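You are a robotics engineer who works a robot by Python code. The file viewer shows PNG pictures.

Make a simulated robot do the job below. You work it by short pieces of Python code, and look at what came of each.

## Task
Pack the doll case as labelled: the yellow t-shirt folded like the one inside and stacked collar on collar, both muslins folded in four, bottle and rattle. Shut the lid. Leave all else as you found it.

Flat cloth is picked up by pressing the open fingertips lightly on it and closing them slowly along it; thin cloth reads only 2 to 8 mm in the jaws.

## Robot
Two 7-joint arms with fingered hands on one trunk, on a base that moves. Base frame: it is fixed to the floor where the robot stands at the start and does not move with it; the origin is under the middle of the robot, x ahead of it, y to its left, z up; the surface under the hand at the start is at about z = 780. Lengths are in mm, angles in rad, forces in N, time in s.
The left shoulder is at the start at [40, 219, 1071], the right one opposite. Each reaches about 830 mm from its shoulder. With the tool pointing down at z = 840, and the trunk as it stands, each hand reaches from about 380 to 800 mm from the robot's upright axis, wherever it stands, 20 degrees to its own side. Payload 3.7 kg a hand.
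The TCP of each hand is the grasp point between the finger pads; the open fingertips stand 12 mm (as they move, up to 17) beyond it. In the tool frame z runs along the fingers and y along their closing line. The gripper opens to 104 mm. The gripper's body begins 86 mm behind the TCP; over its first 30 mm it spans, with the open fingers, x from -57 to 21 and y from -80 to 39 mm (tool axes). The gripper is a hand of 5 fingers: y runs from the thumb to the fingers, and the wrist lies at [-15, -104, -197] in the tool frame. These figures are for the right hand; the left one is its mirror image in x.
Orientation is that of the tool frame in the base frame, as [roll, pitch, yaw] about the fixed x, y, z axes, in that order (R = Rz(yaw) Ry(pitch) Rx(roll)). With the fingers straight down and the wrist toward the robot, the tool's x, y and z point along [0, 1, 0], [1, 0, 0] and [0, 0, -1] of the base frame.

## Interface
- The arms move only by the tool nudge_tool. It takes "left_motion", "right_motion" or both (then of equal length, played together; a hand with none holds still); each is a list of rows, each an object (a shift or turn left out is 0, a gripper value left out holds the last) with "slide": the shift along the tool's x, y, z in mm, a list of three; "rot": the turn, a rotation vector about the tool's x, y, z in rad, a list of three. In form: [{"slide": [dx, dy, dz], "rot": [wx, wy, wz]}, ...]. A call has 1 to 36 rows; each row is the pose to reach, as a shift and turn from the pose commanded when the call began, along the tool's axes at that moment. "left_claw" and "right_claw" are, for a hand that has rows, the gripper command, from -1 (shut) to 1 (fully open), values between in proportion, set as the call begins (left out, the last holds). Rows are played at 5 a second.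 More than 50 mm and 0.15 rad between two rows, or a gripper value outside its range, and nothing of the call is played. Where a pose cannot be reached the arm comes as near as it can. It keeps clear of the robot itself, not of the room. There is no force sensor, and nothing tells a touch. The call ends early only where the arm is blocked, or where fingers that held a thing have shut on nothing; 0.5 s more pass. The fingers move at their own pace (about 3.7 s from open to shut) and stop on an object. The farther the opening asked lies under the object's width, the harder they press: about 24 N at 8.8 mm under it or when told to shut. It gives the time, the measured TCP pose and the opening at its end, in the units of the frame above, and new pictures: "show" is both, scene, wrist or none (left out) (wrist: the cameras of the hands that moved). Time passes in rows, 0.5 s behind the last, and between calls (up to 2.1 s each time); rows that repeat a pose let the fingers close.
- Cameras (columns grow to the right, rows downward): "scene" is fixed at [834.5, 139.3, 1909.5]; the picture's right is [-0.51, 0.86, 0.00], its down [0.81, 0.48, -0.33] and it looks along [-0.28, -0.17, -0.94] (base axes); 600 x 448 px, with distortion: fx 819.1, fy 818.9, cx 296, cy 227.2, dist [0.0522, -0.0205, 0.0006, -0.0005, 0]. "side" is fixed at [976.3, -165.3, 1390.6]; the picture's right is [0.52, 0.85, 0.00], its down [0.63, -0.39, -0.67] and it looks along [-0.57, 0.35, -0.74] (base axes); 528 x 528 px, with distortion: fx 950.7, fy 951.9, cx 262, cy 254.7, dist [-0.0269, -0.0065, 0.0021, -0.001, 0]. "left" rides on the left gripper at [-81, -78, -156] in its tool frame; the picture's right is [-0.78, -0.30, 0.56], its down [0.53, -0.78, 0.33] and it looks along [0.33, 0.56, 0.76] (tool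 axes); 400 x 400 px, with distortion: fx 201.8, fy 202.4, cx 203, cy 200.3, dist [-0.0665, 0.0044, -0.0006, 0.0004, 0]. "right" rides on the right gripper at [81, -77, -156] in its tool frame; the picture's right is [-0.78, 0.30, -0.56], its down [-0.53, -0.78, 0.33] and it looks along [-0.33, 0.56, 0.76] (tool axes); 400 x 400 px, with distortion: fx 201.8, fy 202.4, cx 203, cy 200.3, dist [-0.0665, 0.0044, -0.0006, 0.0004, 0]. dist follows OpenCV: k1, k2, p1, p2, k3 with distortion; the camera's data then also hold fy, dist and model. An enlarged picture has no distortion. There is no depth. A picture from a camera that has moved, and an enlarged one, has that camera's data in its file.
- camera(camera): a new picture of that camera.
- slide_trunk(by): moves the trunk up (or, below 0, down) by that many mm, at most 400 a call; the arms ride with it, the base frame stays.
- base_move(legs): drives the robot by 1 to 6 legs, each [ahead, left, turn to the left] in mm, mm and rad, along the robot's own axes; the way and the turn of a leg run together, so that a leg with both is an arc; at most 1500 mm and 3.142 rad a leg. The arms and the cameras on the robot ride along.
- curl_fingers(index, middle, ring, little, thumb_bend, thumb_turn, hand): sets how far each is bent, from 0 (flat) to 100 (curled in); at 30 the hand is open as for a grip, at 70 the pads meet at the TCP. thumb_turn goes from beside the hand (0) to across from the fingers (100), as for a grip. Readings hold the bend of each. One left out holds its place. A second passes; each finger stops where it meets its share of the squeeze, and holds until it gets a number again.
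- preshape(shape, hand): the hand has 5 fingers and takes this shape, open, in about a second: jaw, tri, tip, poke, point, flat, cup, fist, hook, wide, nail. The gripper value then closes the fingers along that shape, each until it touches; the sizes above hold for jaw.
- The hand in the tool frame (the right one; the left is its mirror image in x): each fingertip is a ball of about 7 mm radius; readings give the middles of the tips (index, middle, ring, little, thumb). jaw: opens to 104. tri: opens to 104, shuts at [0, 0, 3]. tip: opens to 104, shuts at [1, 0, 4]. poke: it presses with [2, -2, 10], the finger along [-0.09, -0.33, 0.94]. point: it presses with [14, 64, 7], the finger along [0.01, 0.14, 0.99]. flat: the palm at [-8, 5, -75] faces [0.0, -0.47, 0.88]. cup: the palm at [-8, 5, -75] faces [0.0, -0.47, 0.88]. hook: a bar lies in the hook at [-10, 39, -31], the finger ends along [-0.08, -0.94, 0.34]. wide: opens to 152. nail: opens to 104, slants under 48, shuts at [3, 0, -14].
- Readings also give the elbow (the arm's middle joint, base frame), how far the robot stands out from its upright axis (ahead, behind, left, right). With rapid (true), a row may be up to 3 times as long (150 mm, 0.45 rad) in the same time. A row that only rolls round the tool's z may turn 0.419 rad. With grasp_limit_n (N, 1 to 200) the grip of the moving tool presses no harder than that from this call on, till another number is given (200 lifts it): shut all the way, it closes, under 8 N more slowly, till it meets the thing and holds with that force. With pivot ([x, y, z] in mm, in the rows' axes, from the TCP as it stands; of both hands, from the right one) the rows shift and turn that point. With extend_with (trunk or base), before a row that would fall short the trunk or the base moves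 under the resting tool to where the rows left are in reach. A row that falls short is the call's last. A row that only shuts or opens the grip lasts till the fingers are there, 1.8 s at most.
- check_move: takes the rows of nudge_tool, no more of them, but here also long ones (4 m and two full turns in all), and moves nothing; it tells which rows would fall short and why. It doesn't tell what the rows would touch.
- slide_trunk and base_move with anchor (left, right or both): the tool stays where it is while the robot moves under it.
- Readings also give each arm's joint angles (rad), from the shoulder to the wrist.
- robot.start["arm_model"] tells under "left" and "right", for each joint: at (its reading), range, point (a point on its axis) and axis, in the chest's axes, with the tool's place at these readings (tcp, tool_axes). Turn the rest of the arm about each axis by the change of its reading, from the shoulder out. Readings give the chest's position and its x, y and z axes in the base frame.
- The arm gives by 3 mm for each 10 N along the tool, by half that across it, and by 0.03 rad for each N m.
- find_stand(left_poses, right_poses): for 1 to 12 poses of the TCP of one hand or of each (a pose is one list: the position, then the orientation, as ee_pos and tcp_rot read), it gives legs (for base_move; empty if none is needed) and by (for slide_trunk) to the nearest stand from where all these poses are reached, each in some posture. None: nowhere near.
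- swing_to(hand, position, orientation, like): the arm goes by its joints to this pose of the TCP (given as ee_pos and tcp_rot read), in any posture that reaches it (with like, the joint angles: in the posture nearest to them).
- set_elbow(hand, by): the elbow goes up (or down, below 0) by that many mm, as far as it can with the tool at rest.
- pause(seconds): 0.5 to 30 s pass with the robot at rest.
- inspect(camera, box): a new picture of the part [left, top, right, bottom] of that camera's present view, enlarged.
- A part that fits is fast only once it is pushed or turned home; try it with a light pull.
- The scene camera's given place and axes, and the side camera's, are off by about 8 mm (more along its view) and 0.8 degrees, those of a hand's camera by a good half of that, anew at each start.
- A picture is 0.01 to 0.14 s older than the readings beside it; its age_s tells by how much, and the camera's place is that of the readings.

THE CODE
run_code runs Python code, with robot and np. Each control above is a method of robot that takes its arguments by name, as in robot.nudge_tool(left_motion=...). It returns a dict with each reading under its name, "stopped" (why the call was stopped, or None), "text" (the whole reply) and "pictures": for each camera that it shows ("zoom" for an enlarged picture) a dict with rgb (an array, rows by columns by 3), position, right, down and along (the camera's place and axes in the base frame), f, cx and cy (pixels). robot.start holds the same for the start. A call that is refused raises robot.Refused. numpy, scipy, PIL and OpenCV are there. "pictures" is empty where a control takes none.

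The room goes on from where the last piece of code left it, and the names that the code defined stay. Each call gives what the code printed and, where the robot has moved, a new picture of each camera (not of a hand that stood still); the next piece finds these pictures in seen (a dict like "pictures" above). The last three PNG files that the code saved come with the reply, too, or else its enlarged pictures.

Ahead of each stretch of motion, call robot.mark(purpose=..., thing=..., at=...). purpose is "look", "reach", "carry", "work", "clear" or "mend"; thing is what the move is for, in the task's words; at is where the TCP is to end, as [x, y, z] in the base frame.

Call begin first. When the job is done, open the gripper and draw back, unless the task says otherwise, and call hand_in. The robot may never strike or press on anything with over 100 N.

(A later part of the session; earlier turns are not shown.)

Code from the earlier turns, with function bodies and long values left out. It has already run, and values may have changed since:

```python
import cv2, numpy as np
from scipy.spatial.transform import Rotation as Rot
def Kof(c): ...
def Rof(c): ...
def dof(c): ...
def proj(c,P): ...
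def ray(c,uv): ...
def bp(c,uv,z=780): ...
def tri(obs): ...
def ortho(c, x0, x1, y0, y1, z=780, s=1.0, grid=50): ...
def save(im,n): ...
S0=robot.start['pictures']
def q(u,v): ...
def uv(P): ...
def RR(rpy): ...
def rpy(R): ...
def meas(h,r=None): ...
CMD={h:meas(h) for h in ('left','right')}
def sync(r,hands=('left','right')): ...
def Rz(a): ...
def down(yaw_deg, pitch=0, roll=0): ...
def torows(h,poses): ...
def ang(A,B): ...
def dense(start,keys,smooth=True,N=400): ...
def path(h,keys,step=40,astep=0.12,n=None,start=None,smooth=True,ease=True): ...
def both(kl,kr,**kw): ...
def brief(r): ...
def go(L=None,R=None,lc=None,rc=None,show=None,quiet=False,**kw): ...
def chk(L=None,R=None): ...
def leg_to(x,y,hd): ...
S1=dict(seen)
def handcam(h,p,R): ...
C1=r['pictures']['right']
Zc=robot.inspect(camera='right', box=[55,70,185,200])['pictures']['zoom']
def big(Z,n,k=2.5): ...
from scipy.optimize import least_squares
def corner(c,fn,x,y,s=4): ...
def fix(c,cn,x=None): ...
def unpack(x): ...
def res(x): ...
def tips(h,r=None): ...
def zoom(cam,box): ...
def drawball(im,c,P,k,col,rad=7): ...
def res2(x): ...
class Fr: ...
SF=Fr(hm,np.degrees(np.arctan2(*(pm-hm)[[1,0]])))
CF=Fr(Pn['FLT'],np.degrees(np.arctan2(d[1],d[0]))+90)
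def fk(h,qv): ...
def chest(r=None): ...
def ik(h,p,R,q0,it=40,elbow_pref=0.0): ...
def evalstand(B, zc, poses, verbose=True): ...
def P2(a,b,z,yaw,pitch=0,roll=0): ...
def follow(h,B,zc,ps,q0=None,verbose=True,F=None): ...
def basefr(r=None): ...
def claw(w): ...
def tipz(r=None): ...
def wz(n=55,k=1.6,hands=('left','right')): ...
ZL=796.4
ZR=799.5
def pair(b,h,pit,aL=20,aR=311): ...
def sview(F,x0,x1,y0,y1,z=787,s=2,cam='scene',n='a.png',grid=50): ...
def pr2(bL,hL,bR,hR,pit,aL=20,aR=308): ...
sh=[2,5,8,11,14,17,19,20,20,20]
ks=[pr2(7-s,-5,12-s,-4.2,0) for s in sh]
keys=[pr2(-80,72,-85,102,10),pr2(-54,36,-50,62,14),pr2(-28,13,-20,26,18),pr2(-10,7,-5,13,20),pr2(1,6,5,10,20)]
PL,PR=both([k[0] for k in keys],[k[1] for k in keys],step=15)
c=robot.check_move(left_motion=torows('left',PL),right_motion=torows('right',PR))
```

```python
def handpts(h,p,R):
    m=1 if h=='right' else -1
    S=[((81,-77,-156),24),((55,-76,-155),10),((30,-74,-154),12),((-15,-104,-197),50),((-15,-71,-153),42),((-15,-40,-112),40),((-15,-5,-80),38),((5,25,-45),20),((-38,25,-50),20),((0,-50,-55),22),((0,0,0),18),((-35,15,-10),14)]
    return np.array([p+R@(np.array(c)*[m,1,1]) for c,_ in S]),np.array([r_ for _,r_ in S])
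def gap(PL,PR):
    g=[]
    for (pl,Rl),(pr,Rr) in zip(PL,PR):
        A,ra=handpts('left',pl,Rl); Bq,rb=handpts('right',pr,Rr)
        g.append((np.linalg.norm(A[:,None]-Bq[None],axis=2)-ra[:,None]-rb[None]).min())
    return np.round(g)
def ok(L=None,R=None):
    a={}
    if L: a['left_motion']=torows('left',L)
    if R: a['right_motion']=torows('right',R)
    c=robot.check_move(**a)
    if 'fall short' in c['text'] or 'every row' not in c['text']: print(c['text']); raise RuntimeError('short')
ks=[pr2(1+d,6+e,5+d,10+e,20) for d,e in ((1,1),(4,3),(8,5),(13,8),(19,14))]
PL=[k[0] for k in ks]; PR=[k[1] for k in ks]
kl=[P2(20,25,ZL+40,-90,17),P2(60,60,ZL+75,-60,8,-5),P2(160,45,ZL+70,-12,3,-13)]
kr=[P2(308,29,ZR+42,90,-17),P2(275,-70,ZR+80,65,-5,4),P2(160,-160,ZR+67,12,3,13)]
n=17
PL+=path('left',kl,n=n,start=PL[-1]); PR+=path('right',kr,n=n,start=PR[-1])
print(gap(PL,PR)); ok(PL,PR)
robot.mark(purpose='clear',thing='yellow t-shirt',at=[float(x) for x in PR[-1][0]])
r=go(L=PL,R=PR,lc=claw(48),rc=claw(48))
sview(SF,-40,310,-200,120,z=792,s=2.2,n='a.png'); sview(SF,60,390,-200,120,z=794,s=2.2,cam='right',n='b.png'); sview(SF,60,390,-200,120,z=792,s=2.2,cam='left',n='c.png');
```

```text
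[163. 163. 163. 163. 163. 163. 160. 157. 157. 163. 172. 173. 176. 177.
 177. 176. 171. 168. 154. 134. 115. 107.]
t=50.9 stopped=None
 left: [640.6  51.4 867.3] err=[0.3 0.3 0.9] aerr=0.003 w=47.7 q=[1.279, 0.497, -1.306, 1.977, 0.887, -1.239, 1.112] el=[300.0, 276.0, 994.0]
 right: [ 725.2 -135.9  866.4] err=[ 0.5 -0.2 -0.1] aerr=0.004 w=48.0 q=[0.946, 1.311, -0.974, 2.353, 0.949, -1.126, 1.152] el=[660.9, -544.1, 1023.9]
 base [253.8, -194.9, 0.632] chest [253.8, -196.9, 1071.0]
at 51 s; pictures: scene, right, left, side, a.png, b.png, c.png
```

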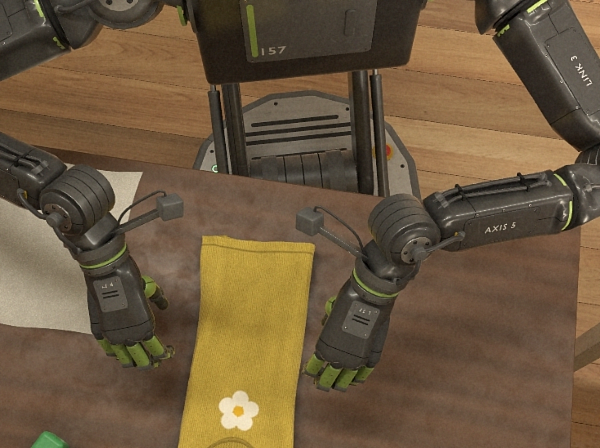

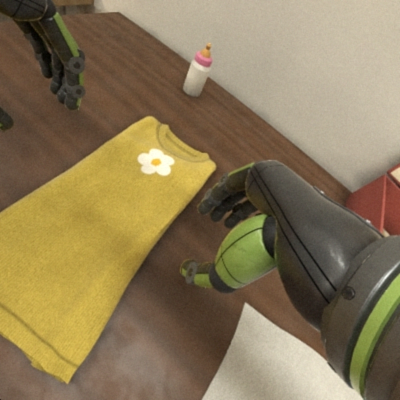

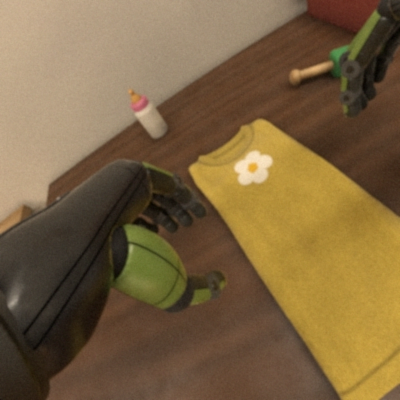

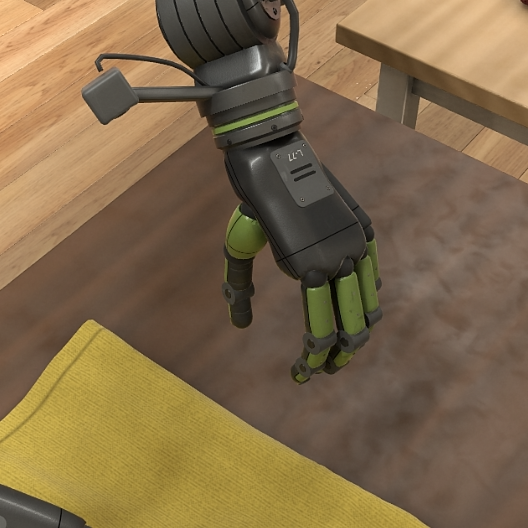

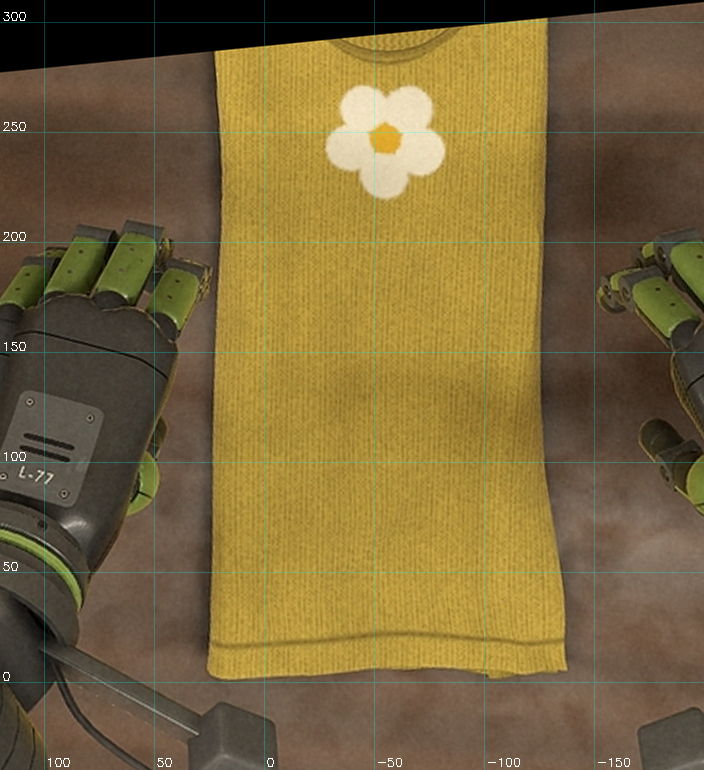

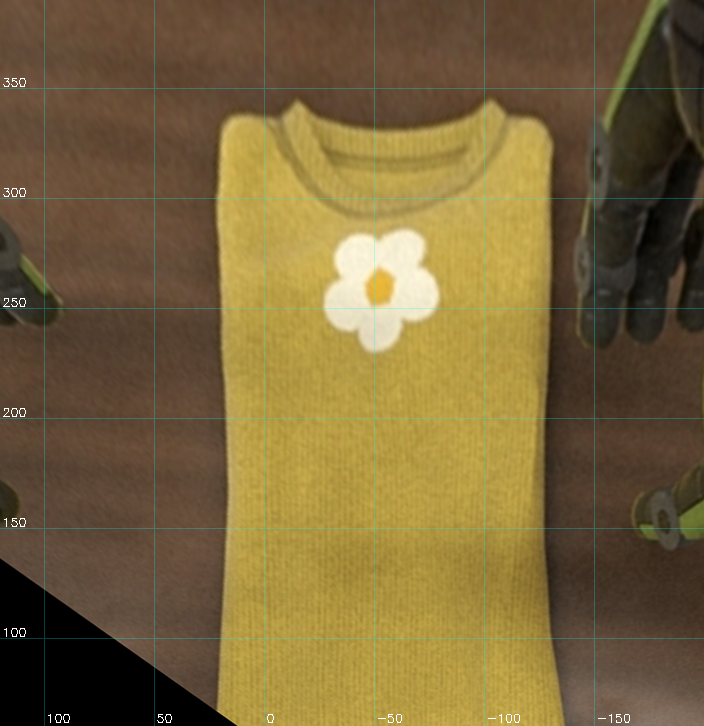

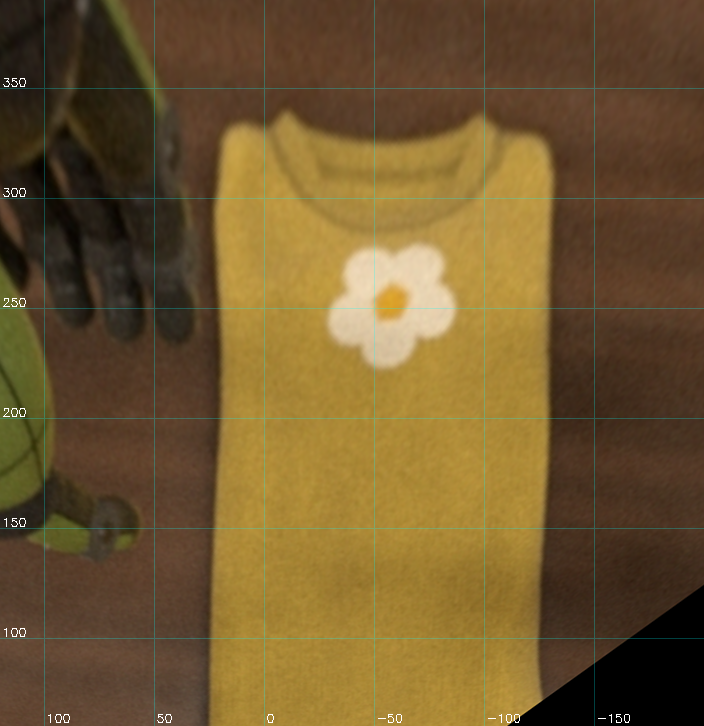

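```python
S3=dict(seen)
def pr3(zl,zr,a=172,d=0):
    return P2(a,6+d,zl,-12,3,-13),P2(a+5,-112-d,zr,12,3,13)
keys=[pr3(830,832,170,8),pr3(808,810),pr3(798,800)]
PL,PR=both([k[0] for k in keys],[k[1] for k in keys],step=16)
print(gap(PL,PR)); ok(PL,PR)
robot.mark(purpose='reach',thing='yellow t-shirt',at=[float(x) for x in PR[-1][0]])
r=go(L=PL,R=PR); tipz(); wz(70); big(zoom('scene',[130,170,400,448]),'c.png',1.3)
```

```text
[95. 74. 54. 38. 25. 20. 20.]
t=52.7 stopped=None
 left: [667.3  20.  799.4] err=[ 0.  -0.5  1.4] aerr=0.002 w=47.7 q=[1.169, 0.377, -1.405, 1.848, 0.705, -1.147, 1.161] el=[323.0, 247.9, 957.9]
 right: [720.8 -84.7 801.2] err=[0.4 0.3 1.2] aerr=0.007 w=48.0 q=[0.876, 1.087, -1.107, 2.236, 0.675, -1.124, 1.251] el=[680.0, -493.3, 976.0]
 base [253.8, -194.9, 0.632] chest [253.6, -196.9, 1072.6]
  left tips z-7 [791.3 787.6 788.  796.3 788. ] bend [52.0, 52.0, 51.0, 52.0, 52.0, 100.0] tool [[-6.2, 30.7, 4.2], [11.3, 31.1, 3.9], [0.2, -33.0, 2.8]]
  right tips z-7 [793.8 789.6 789.7 798.  789.6] bend [52.0, 52.0, 52.0, 52.0, 51.0, 100.0] tool [[6.4, 31.3, 3.7], [-10.8, 31.4, 3.9], [-0.4, -32.1, 2.9]]
at 53 s; pictures: scene, right, left, side, left.png, right.png, c.png
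```

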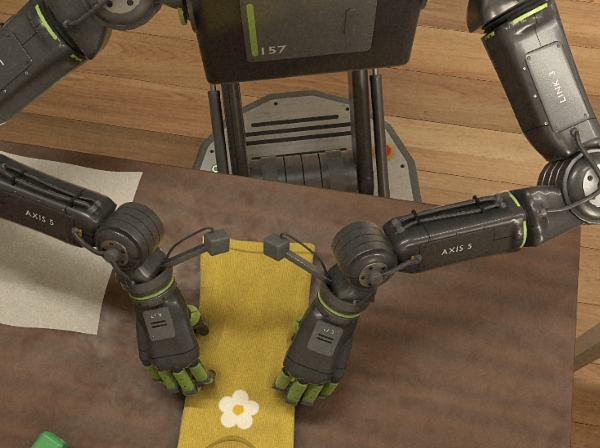

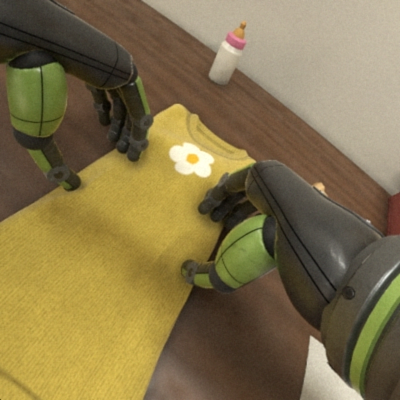

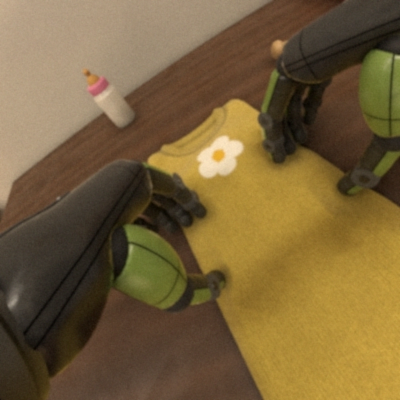

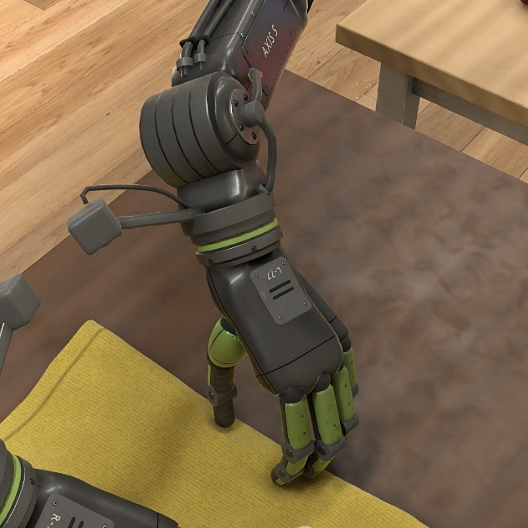

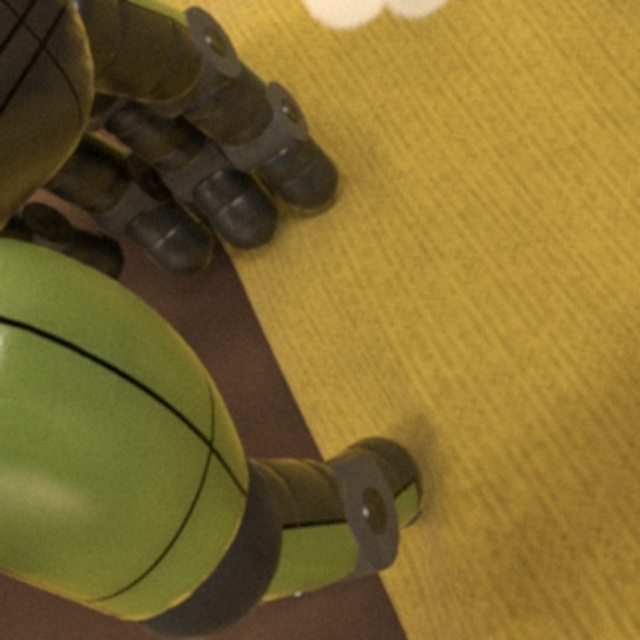

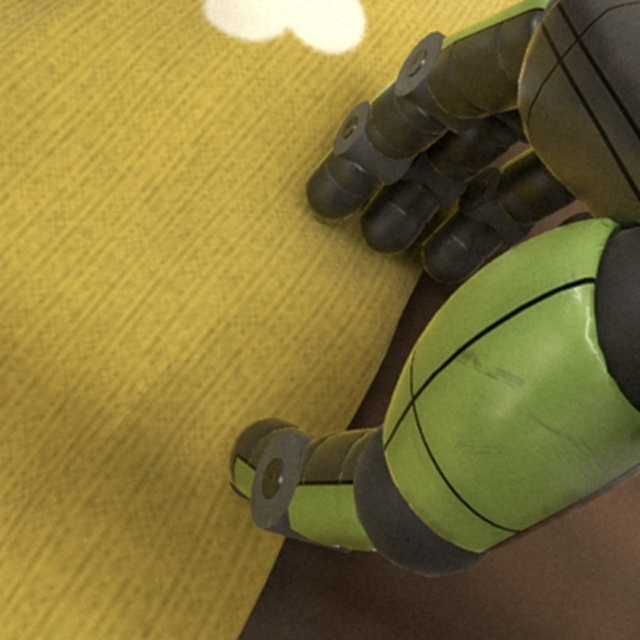

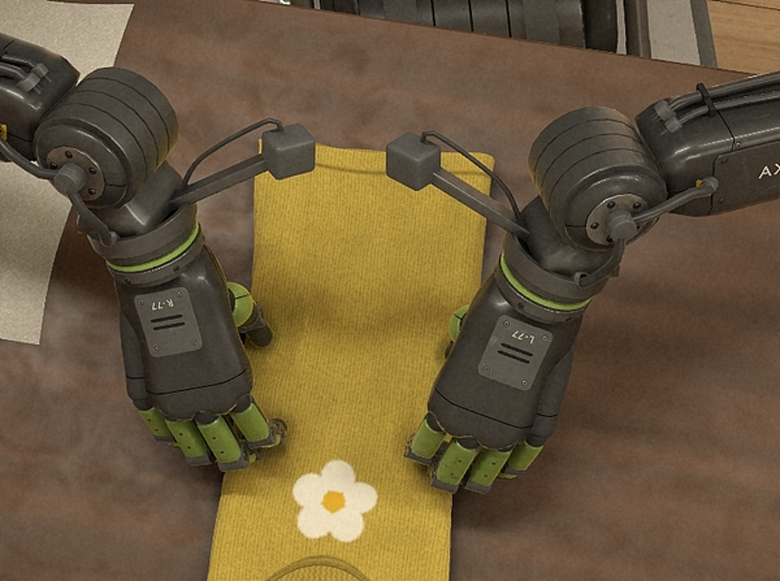

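```python
k=pr3(794.5,796.5,d=-1)
robot.mark(purpose='work',thing='yellow t-shirt',at=[float(x) for x in k[1][0]])
r=go(L=[k[0]]*11,R=[k[1]]*11,lc=-1,rc=-1); tipz(); wz(90); big(zoom('scene',[130,170,400,448]),'c.png',1.3)
```

```text
t=55.5 stopped=None
 left: [667.6  19.6 797.9] err=[-0.1  0.   3.4] aerr=0.002 w=0.0 q=[1.166, 0.374, -1.405, 1.843, 0.698, -1.143, 1.161] el=[324.0, 247.0, 957.0]
 right: [721.3 -82.9 800.4] err=[1.3 1.1 3.9] aerr=0.009 w=2.6 q=[0.874, 1.08, -1.11, 2.232, 0.663, -1.126, 1.248] el=[680.1, -492.0, 974.1]
 base [253.8, -194.9, 0.632] chest [252.8, -197.0, 1072.4]
  left tips z-7 [787.4 785.7 783.3 793.7 786.4] bend [68.0, 70.0, 72.0, 72.0, 70.0, 100.0] tool [[-7.7, 5.9, 5.7], [10.9, 8.1, 3.3], [-0.5, -9.7, 4.2]]
  right tips z-7 [792.9 789.4 787.3 796.2 788.9] bend [71.0, 71.0, 72.0, 72.0, 62.0, 100.0] tool [[7.4, -2.5, 2.1], [-11.4, 2.6, 1.6], [0.8, -18.8, 3.6]]
at 56 s; pictures: scene, right, left, side, left.png, right.png, c.png
```

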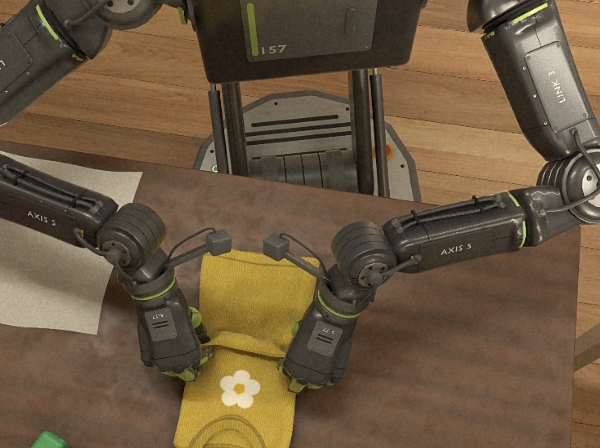

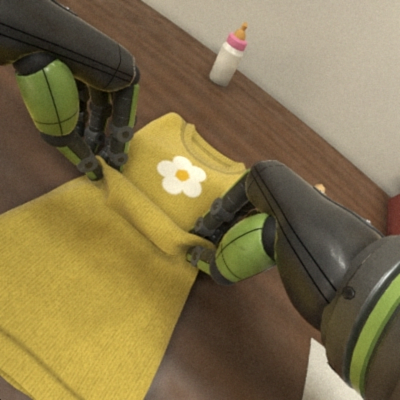

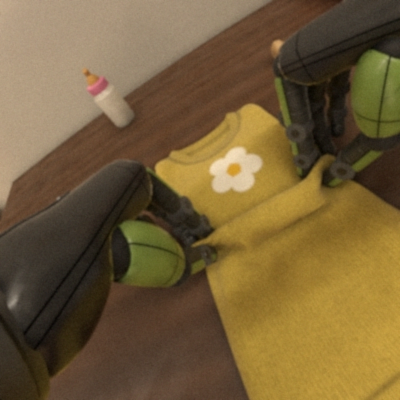

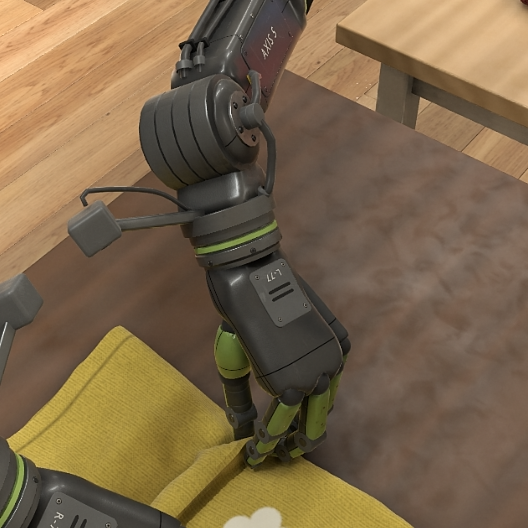

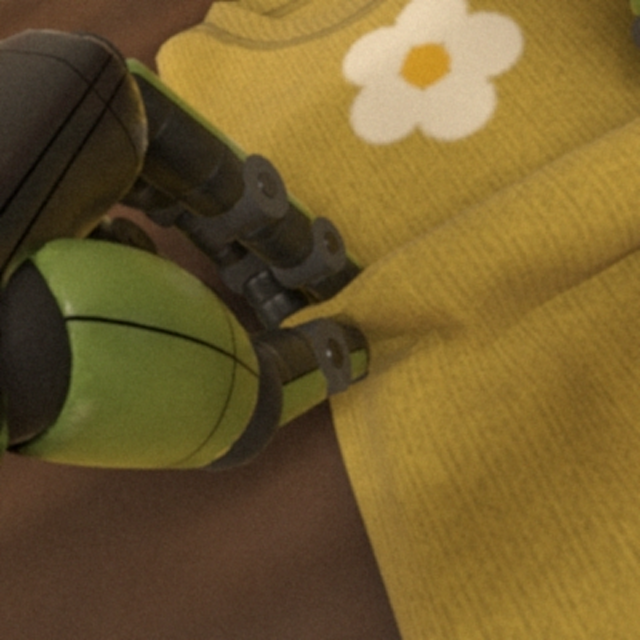

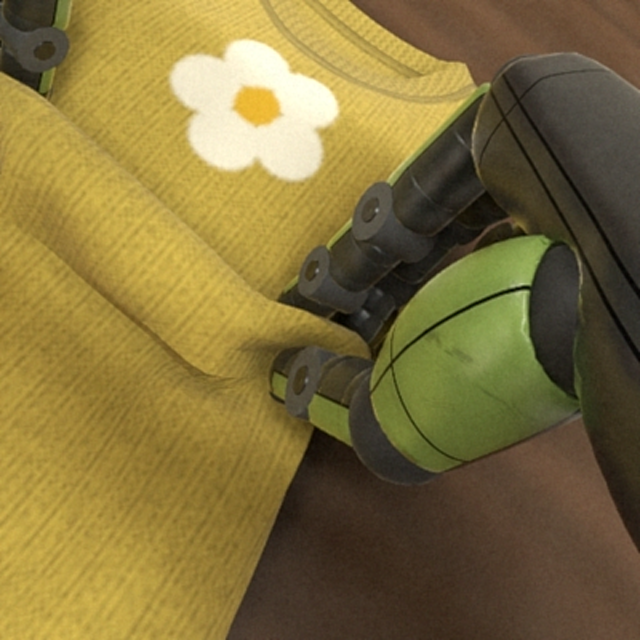

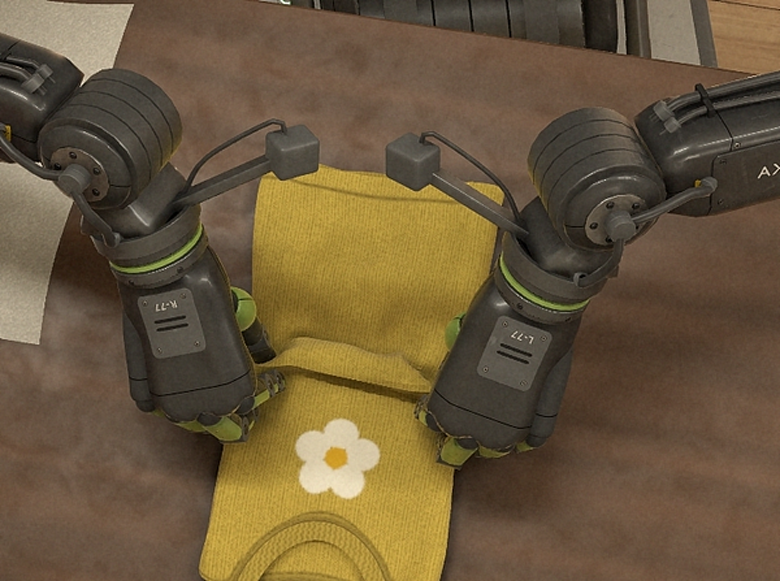

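```python
keys=[pr3(806,808,d=-1),pr3(830,832,d=0),pr3(875,877,d=1)]
PL,PR=both([k[0] for k in keys],[k[1] for k in keys],step=14)
robot.mark(purpose='carry',thing='yellow t-shirt',at=[float(x) for x in CF.w(45,-163,885)])
r=go(L=PL,R=PR); wz(120)
B=basefr(); scn=fix(S3['scene'],'scene')
f=lambda x: np.r_[proj(scn,B.w(x[0],-x[1],x[2]))[0]-(212,84),proj(scn,B.w(x[0],x[1],x[2]))[0]-(408,66)]
s_=least_squares(f,[100,120,900]); print('chest corner',s_.x,s_.fun)
r0=fix(S0['right'],'right'); r1=fix(S1['right'],'right'); r2=fix(C1,'right')
for nm,o in (('lidTL',[(r0,(316,0)),(r1,(375,88))]),('lidTR',[(r0,(387,101)),(r2,(343,57))])):
    P,e=tri(o); print(nm,CF.l(P).round(0),e)
```

```text
t=57.4 stopped=None
 left: [666.7  21.2 876.3] err=[-0.2 -0.2  1.3] aerr=0.003 w=0.0 q=[1.295, 0.367, -1.299, 1.895, 0.862, -1.285, 1.138] el=[336.0, 254.0, 994.9]
 right: [721.2 -85.8 876.6] err=[ 0.3  0.1 -0.4] aerr=0.004 w=0.0 q=[1.035, 1.093, -1.002, 2.29, 0.899, -1.292, 1.199] el=[690.9, -487.0, 999.9]
 base [253.8, -194.9, 0.632] chest [254.2, -196.8, 1072.4]
chest corner [ 85.43236059 137.88397007 898.32306626] [ 0.06889818  0.70972099 -0.07227154 -0.71392597]
lidTL [ 131.   42. 1119.] [1.7 1.7]
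lidTR [ 256. -496. 1115.] [1.1 1.1]
at 58 s; pictures: scene, right, left, side, left.png, right.png
```

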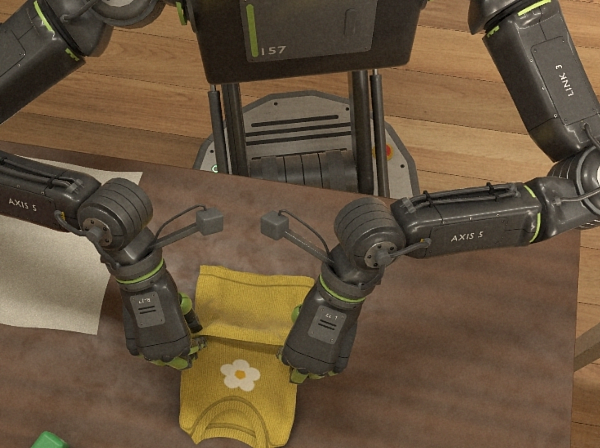

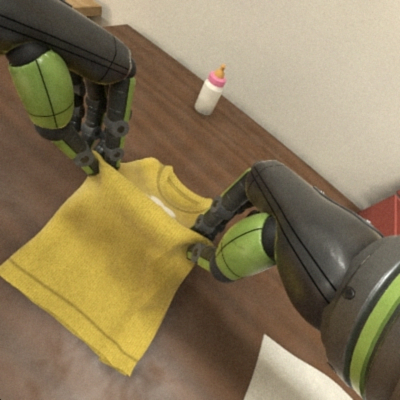

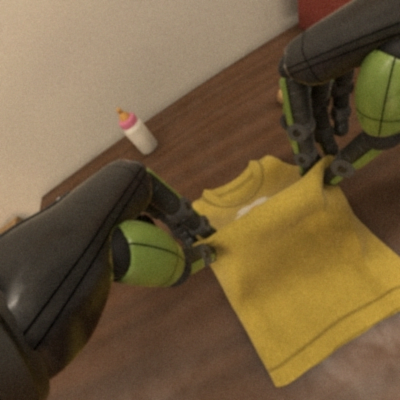

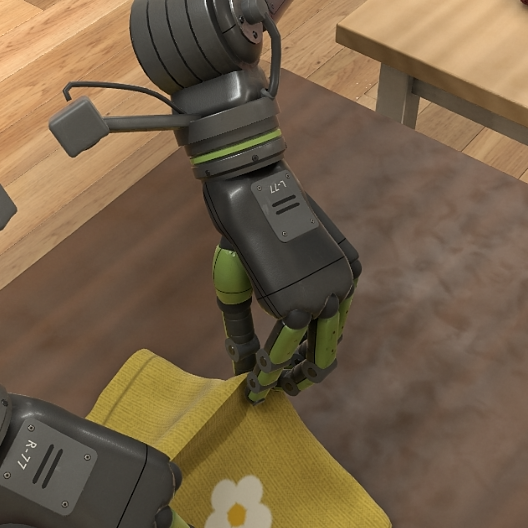

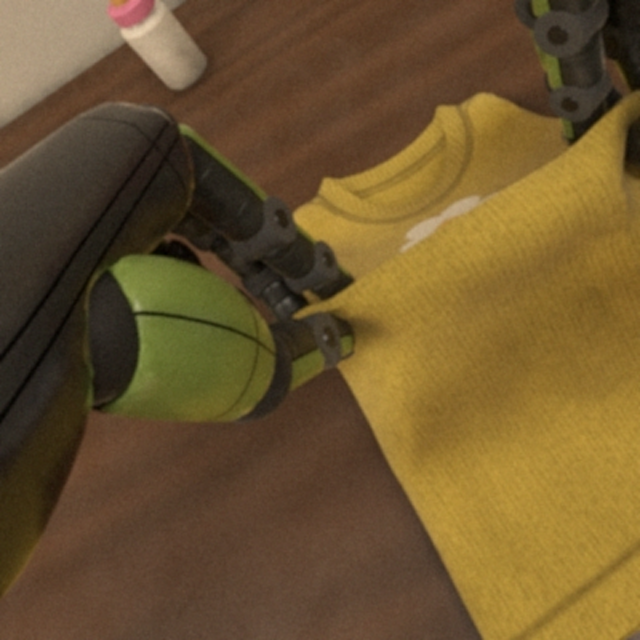

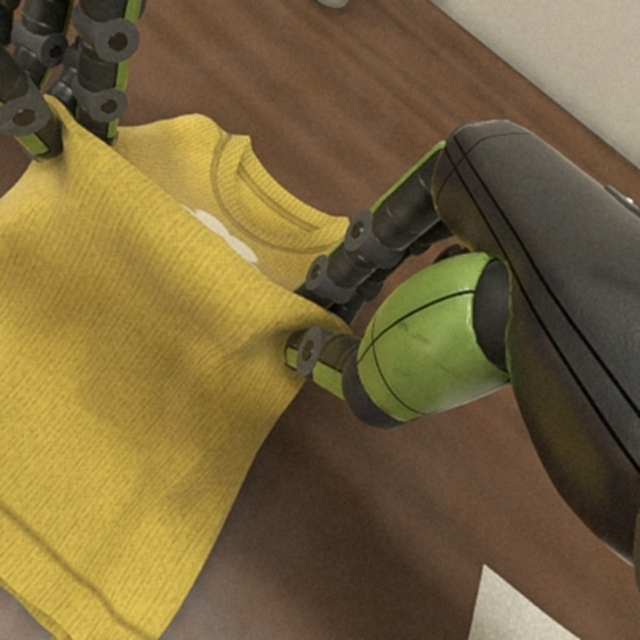

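```python
def Ry(d): return Rot.from_rotvec([0,np.radians(d),0]).as_matrix()
def duo(F,a,b,z,pit,half=62,yaw=0,da=2.5,dz=1,ty=12,tr=13):
    Rf=F.R@Rz(np.radians(yaw)); c=F.w(a,b,z)
    return ((c+Rf@np.array([-da,half,-dz]),Rf@Ry(-pit)@down(-ty,3,-tr)),(c+Rf@np.array([da,-half,dz]),Rf@Ry(-pit)@down(ty,3,tr)))
def duopath(keys,**kw): return both([k[0] for k in keys],[k[1] for k in keys],**kw)
B=basefr(); B2=Fr(CF.w(-585,-105,0),CF.deg)
for k in (duo(CF,205,-105,1060,22),duo(CF,205,-105,975,22),duo(CF,45,-105,885,22)):
    follow('left',B2,1071,[k[0]],F=CF); follow('right',B2,1071,[k[1]],F=CF)
keys=[duo(SF,176,-53,965,2),duo(SF,200,-20,1025,10,yaw=5),duo(B,570,0,1068,20)]
PL,PR=duopath(keys,step=24); print(gap(PL,PR)); ok(PL,PR)
robot.mark(purpose='carry',thing='yellow t-shirt',at=[float(x) for x in CF.w(45,-167,885)])
r=go(L=PL,R=PR); wz(130)
```

```text
l [ 202.  -43. 1059.] err 0.0 marg 0.48 reach 602 [ 1.66  0.08 -1.08  0.47  1.16 -0.79  0.15] el [ 354.  225. 1111.] wr [ 624.  143. 1191.]
r [ 207. -167. 1061.] err 0.0 marg 0.42 reach 608 [ 1.68  0.02 -1.    0.35  1.15 -0.79  0.05] el [ 352. -207. 1118.] wr [ 629. -144. 1194.]
l [202. -43. 974.] err 0.0 marg 0.55 reach 591 [ 1.5   0.15 -1.13  0.64  1.07 -0.69  0.27] el [ 354.  249. 1058.] wr [ 624.  143. 1106.]
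r [ 207. -167.  976.] err 0.0 marg 0.51 reach 597 [ 1.5   0.11 -1.06  0.57  1.06 -0.69  0.2 ] el [ 355. -238. 1059.] wr [ 629. -144. 1109.]
l [ 43. -43. 884.] err 0.0 marg 0.99 reach 436 [ 1.18  0.59 -1.22  1.69  0.51 -0.91  1.01] el [295. 380. 975.] wr [ 464.  143. 1016.]
r [  47. -167.  886.] err 0.0 marg 0.96 reach 440 [ 1.13  0.56 -1.12  1.67  0.51 -0.94  0.93] el [ 294. -372.  960.] wr [ 469. -144. 1019.]
[23. 23. 24. 25. 26. 26. 25. 25. 25. 25. 26. 26. 26. 26. 26.]
t=61.8 stopped=None
 left: [ 674.6  189.2 1068.2] err=[-0.5 -1.2  1.2] aerr=0.004 w=0.0 q=[1.555, 0.613, -1.093, 1.843, 0.915, -1.299, 0.977] el=[275.0, 298.0, 1076.9]
 right: [ 752.7   93.4 1068.9] err=[ 0.4  0.1 -0.1] aerr=0.005 w=0.0 q=[1.491, 0.565, -1.004, 1.812, 0.878, -1.339, 0.915] el=[728.9, -313.0, 1061.1]
 base [253.8, -194.9, 0.632] chest [254.1, -195.4, 1071.7]
at 63 s; pictures: scene, right, left, side, left.png, right.png
```

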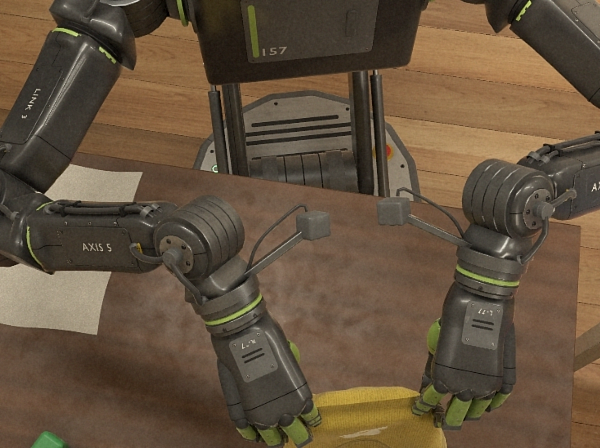

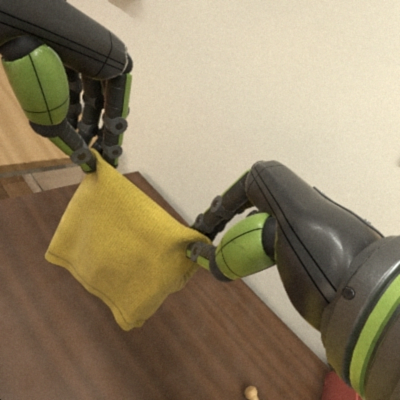

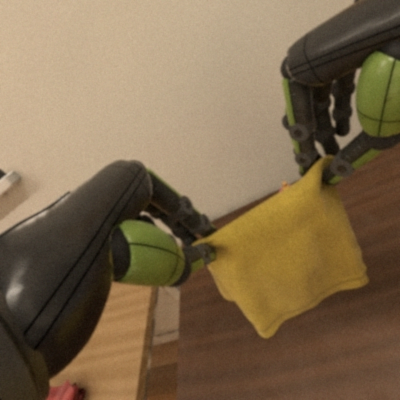

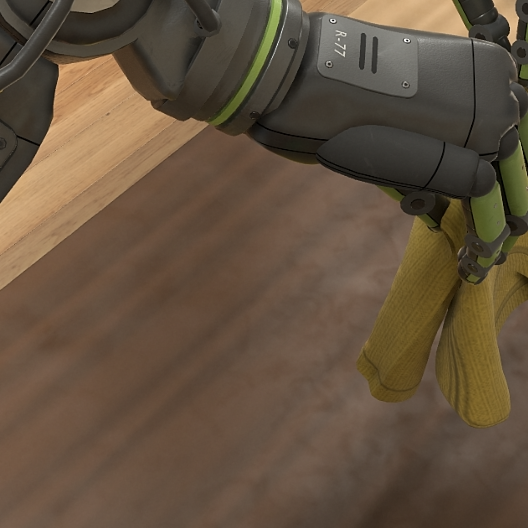

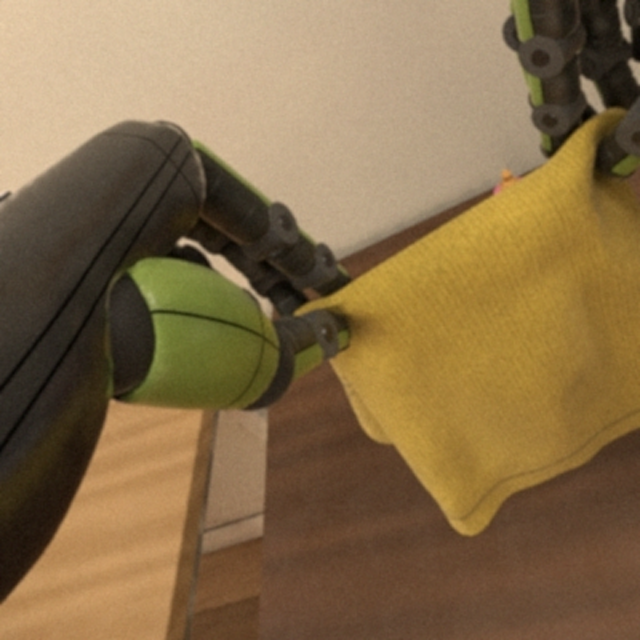

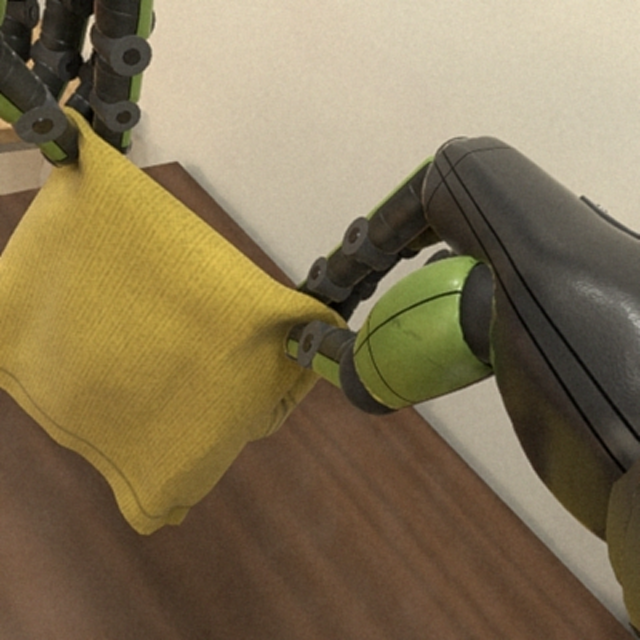

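```python
cl=fix(seen['left'],'left'); cr=fix(seen['right'],'right'); B=basefr()
for o in ([(cr,(127,331)),(cl,(367,280))],[(cr,(46,257)),(cl,(266,336))]):
    P,e=tri(o); print(B.l(P).round(0),e)
def arc(leg,B):
    a,l,th=leg; out=[]
    for t in np.linspace(0.01,1,8):
        T=th*t; M=np.eye(2)*t if abs(th)<1e-4 else np.array([[np.sin(T),-(1-np.cos(T))],[1-np.cos(T),np.sin(T)]])/th
        d=M@[a,l]; out.append(uv(B.w(d[0],d[1],0)).tolist())
    return out
B2=Fr(CF.w(-574,-105,0),CF.deg); leg=leg_to(B2.o[0],B2.o[1],np.radians(B2.deg)); print(leg,arc(leg,B))
r=robot.base_move(legs=[leg]); sync(r); brief(r); print(CF.l(basefr().o),basefr().deg-CF.deg)
```

```text
[534. -65. 893.] [3.6 3.6]
[544.  77. 904.] [3.1 3.1]
[34.41222777866187, -345.5831278026325, -0.4398659566441147] [[166.0, -278.0], [181.0, -324.0], [194.0, -372.0], [203.0, -420.0], [210.0, -469.0], [214.0, -518.0], [214.0, -567.0], [211.0, -616.0]]
t=65.8 stopped=None
 left: [ 963.9 -324.7 1068.1] err=[0. 0. 0.] aerr=0.000 w=0.0 q=[1.555, 0.611, -1.093, 1.843, 0.913, -1.299, 0.977] el=[648.9, -54.0, 1077.1]
 right: [ 993.2 -444.9 1068.9] err=[0. 0. 0.] aerr=0.000 w=0.0 q=[1.492, 0.565, -1.004, 1.812, 0.878, -1.34, 0.913] el=[797.0, -801.1, 1061.1]
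 base [413.0, -492.4, 0.186] chest [418.9, -491.9, 1071.6]
[-582.63904629 -100.32630648    0.        ] -0.35145479564249094
at 66 s; pictures: scene, right, left, side
```

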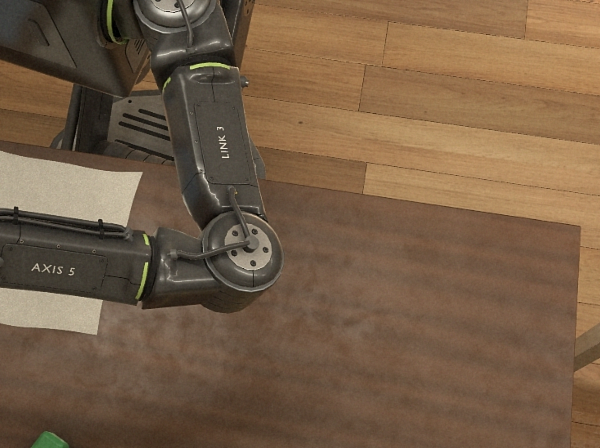

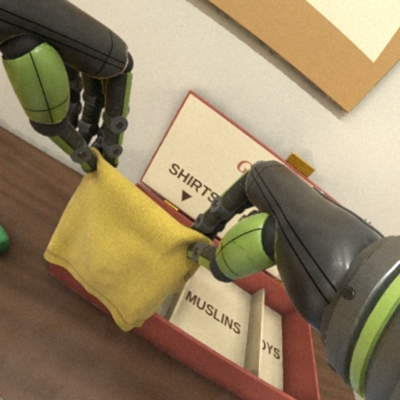

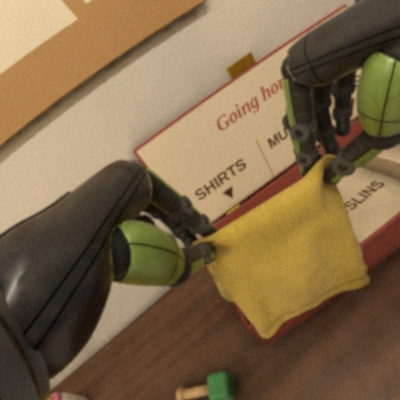

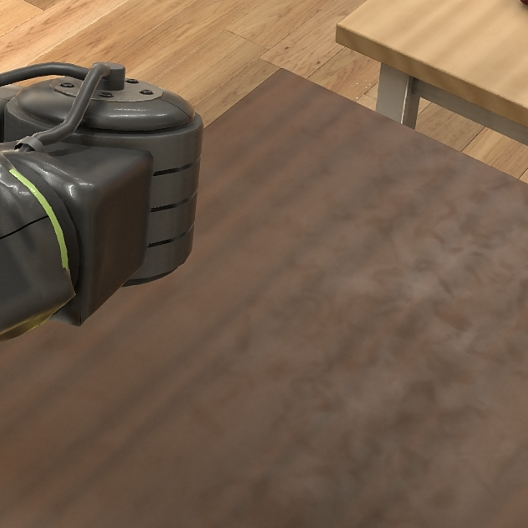

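```python
cl=fix(seen['left'],'left'); cr=fix(seen['right'],'right')
P,e=tri([(cr,(191,91)),(cl,(135,151))]); print('lidTL',CF.l(P).round(0),e)
print('pred',proj(cr,[CF.w(0,-514,876),CF.w(231,-512,876),CF.w(227,-408,839)]).round(0),proj(cl,[CF.w(0,0,876)]).round(0))
print([CF.l(CMD[h][0]).round(0) for h in('left','right')])
keys=[duo(CF,60,-104,1072,20),duo(CF,130,-105,1060,21),duo(CF,178,-105,1025,22)]
PL,PR=duopath(keys,step=22); print(gap(PL,PR)); ok(PL,PR)
r=go(L=PL,R=PR); wz(130,1.9)
```

```text
lidTL [ 272.   -4. 1114.] [3. 3.]
pred [[310. 418.]
 [299. 304.]
 [258. 289.]] [[245. 327.]]
[array([ -10.,  -41., 1068.]), array([  -4., -164., 1069.])]
[25. 25. 26. 26. 26. 26. 26. 26. 26. 26. 26.]
t=70.3 stopped=None
 left: [1146.6 -290.9 1023.8] err=[ 0.4  0.5 -0.2] aerr=0.004 w=0.0 q=[1.532, 0.274, -1.122, 0.944, 0.967, -0.85, 0.475] el=[707.2, -144.1, 1069.9]
 right: [1174.5 -411.3 1026.4] err=[-0.3  0.8  0.4] aerr=0.005 w=0.0 q=[1.515, 0.237, -1.035, 0.89, 0.942, -0.873, 0.4] el=[814.0, -698.0, 1066.1]
 base [413.1, -492.4, 0.188] chest [420.2, -491.3, 1072.2]
at 72 s; pictures: scene, right, left, side, left.png, right.png
```

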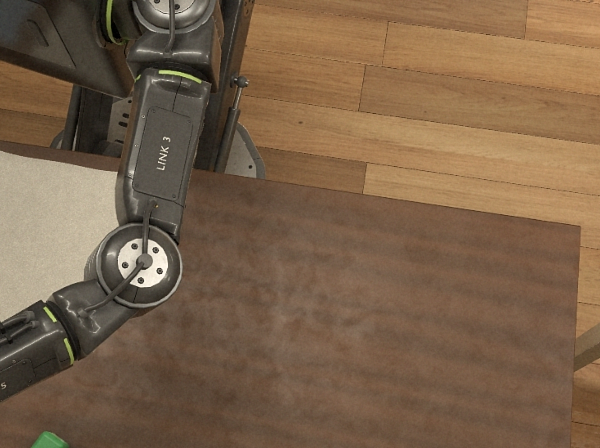

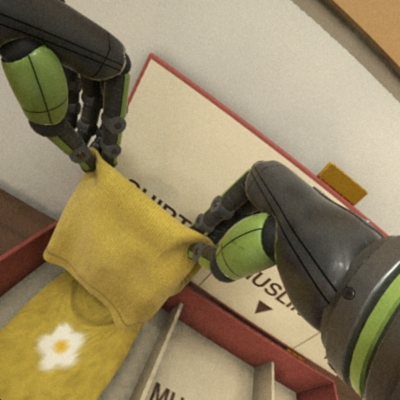

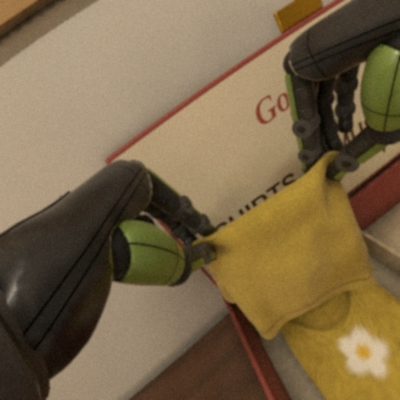

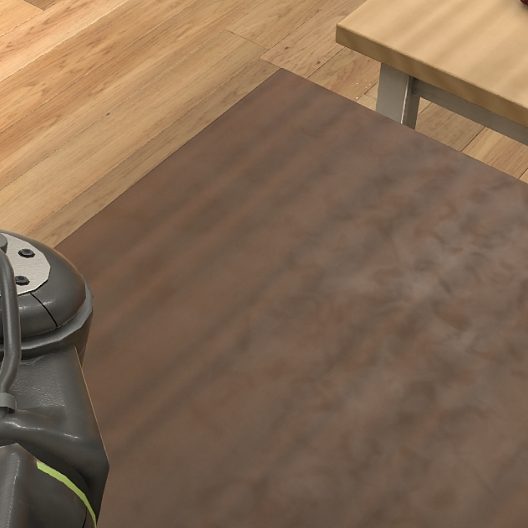

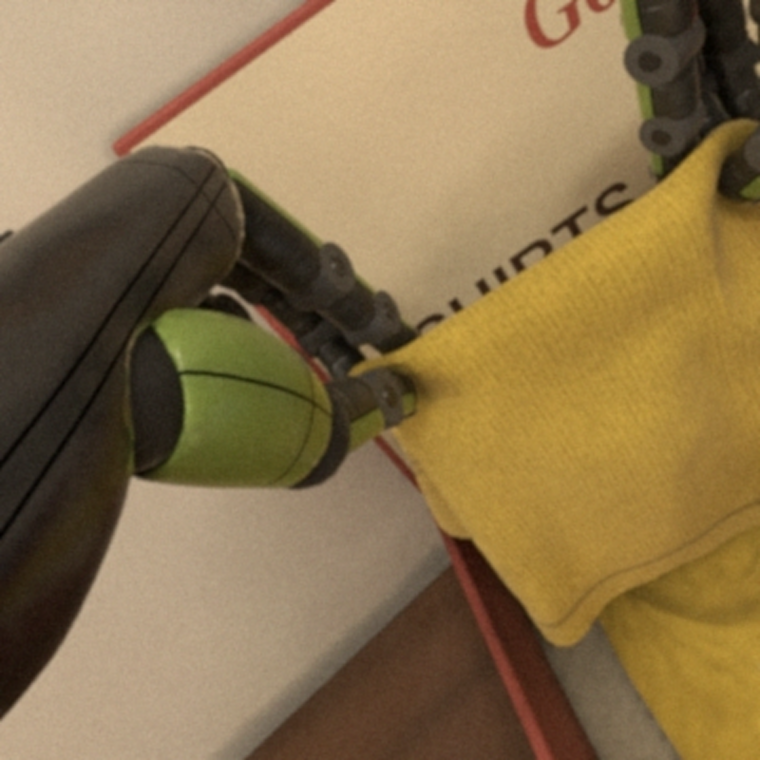

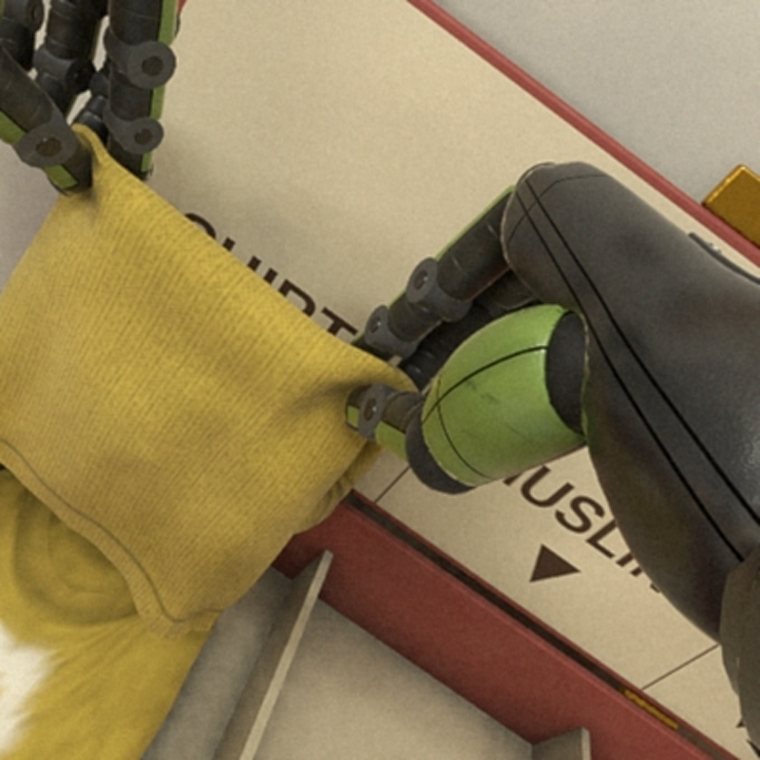

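```python
S4=dict(seen); cl=fix(seen['left'],'left'); cr=fix(seen['right'],'right'); zc=fix(Zc,'right')
def T(nm,o,F=None):
    P,e=tri(o); print(nm,(F or CF).l(P).round(1),e); return P
T('flower LR',[(cr,(61,346)),(cl,(363,351))]); T('flower R,r2',[(cr,(61,346)),(zc,q(533,640))]); T('flower L,r2',[(cl,(363,351)),(zc,q(533,640))])
T('D1T',[(cr,(181,304)),(zc,q(897,310))])
T('hemR',[(cr,(124,328)),(cl,(370,279))]); T('hemL',[(cr,(45,255)),(cl,(267,338))])
T('lidTL',[(cr,(151,53)),(cl,(106,161))])
a=ortho(CF.cam(fix(zoom('right',[0,200,200,400]),'right')),0,260,-260,30,z=815,s=2); b=ortho(CF.cam(fix(zoom('left',[200,200,400,400]),'left')),0,260,-260,30,z=815,s=2)
save(np.hstack([b,a]),'a.png')
```

```text
flower LR [ 105.5 -112.6  805.2] [3.2 3.2]
flower R,r2 [ 116.8 -109.8  771.3] [0.5 0.5]
flower L,r2 [ 102.1 -108.4  805.7] [3.4 3.4]
D1T [ 284.7 -245.1  765.3] [0.1 0.1]
hemR [ 137.2 -162.   877. ] [3. 3.]
hemL [153.1 -28.8 870.3] [3.7 3.7]
lidTL [2.7930e+02 5.0000e-01 1.1152e+03] [2.3 2.3]
at 72 s; pictures: a.png
```

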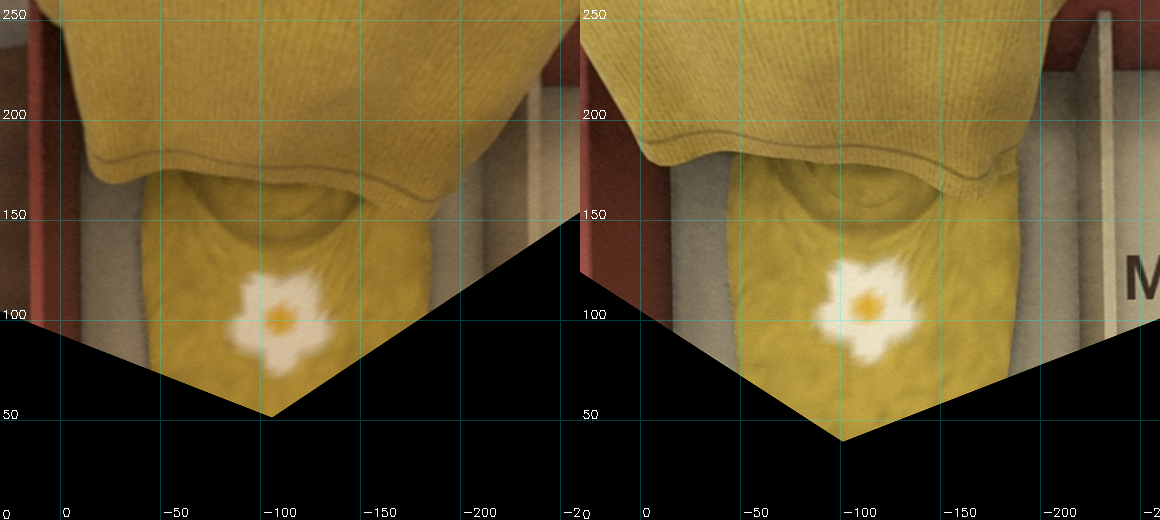

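```python
keys=[duo(CF,200,-111,1000,28),duo(CF,212,-113,978,31),duo(CF,208,-113,967,31)]
PL,PR=duopath(keys,step=12)
keys2=[duo(CF,185,-113,958,31),duo(CF,160,-113,944,31),duo(CF,132,-113,922,30),duo(CF,108,-113,902,30),duo(CF,90,-113,892,30)]
n=12
PL+=path('left',[k[0] for k in keys2],n=n,start=PL[-1]); PR+=path('right',[k[1] for k in keys2],n=n,start=PR[-1])
print(gap(PL,PR).min(),len(PL)); ok(PL,PR)
robot.mark(purpose='carry',thing='yellow t-shirt',at=[float(x) for x in duo(CF,72,-113,888,30)[1][0]])
r=go(L=PL,R=PR); wz(130,1.9)
print([CF.l(t).round(0).tolist() for t in tips('left')])
```

```text
26.0 19
t=75.9 stopped=None
 left: [1061.6 -315.8  890.6] err=[ 0.2  0.2 -0.4] aerr=0.007 w=0.0 q=[1.103, 0.501, -1.115, 1.573, 0.332, -0.808, 0.967] el=[645.0, -87.0, 949.9]
 right: [1089.7 -436.6  892.8] err=[-0.3  0.2 -0.2] aerr=0.004 w=0.0 q=[1.04, 0.504, -0.997, 1.562, 0.387, -0.801, 0.824] el=[770.1, -789.0, 935.9]
 base [413.1, -492.4, 0.188] chest [418.9, -491.6, 1071.0]
[[94.0, -62.0, 891.0], [99.0, -42.0, 890.0], [95.0, -25.0, 887.0], [95.0, -8.0, 898.0], [82.0, -51.0, 885.0]]
at 78 s; pictures: scene, right, left, side, left.png, right.png
```

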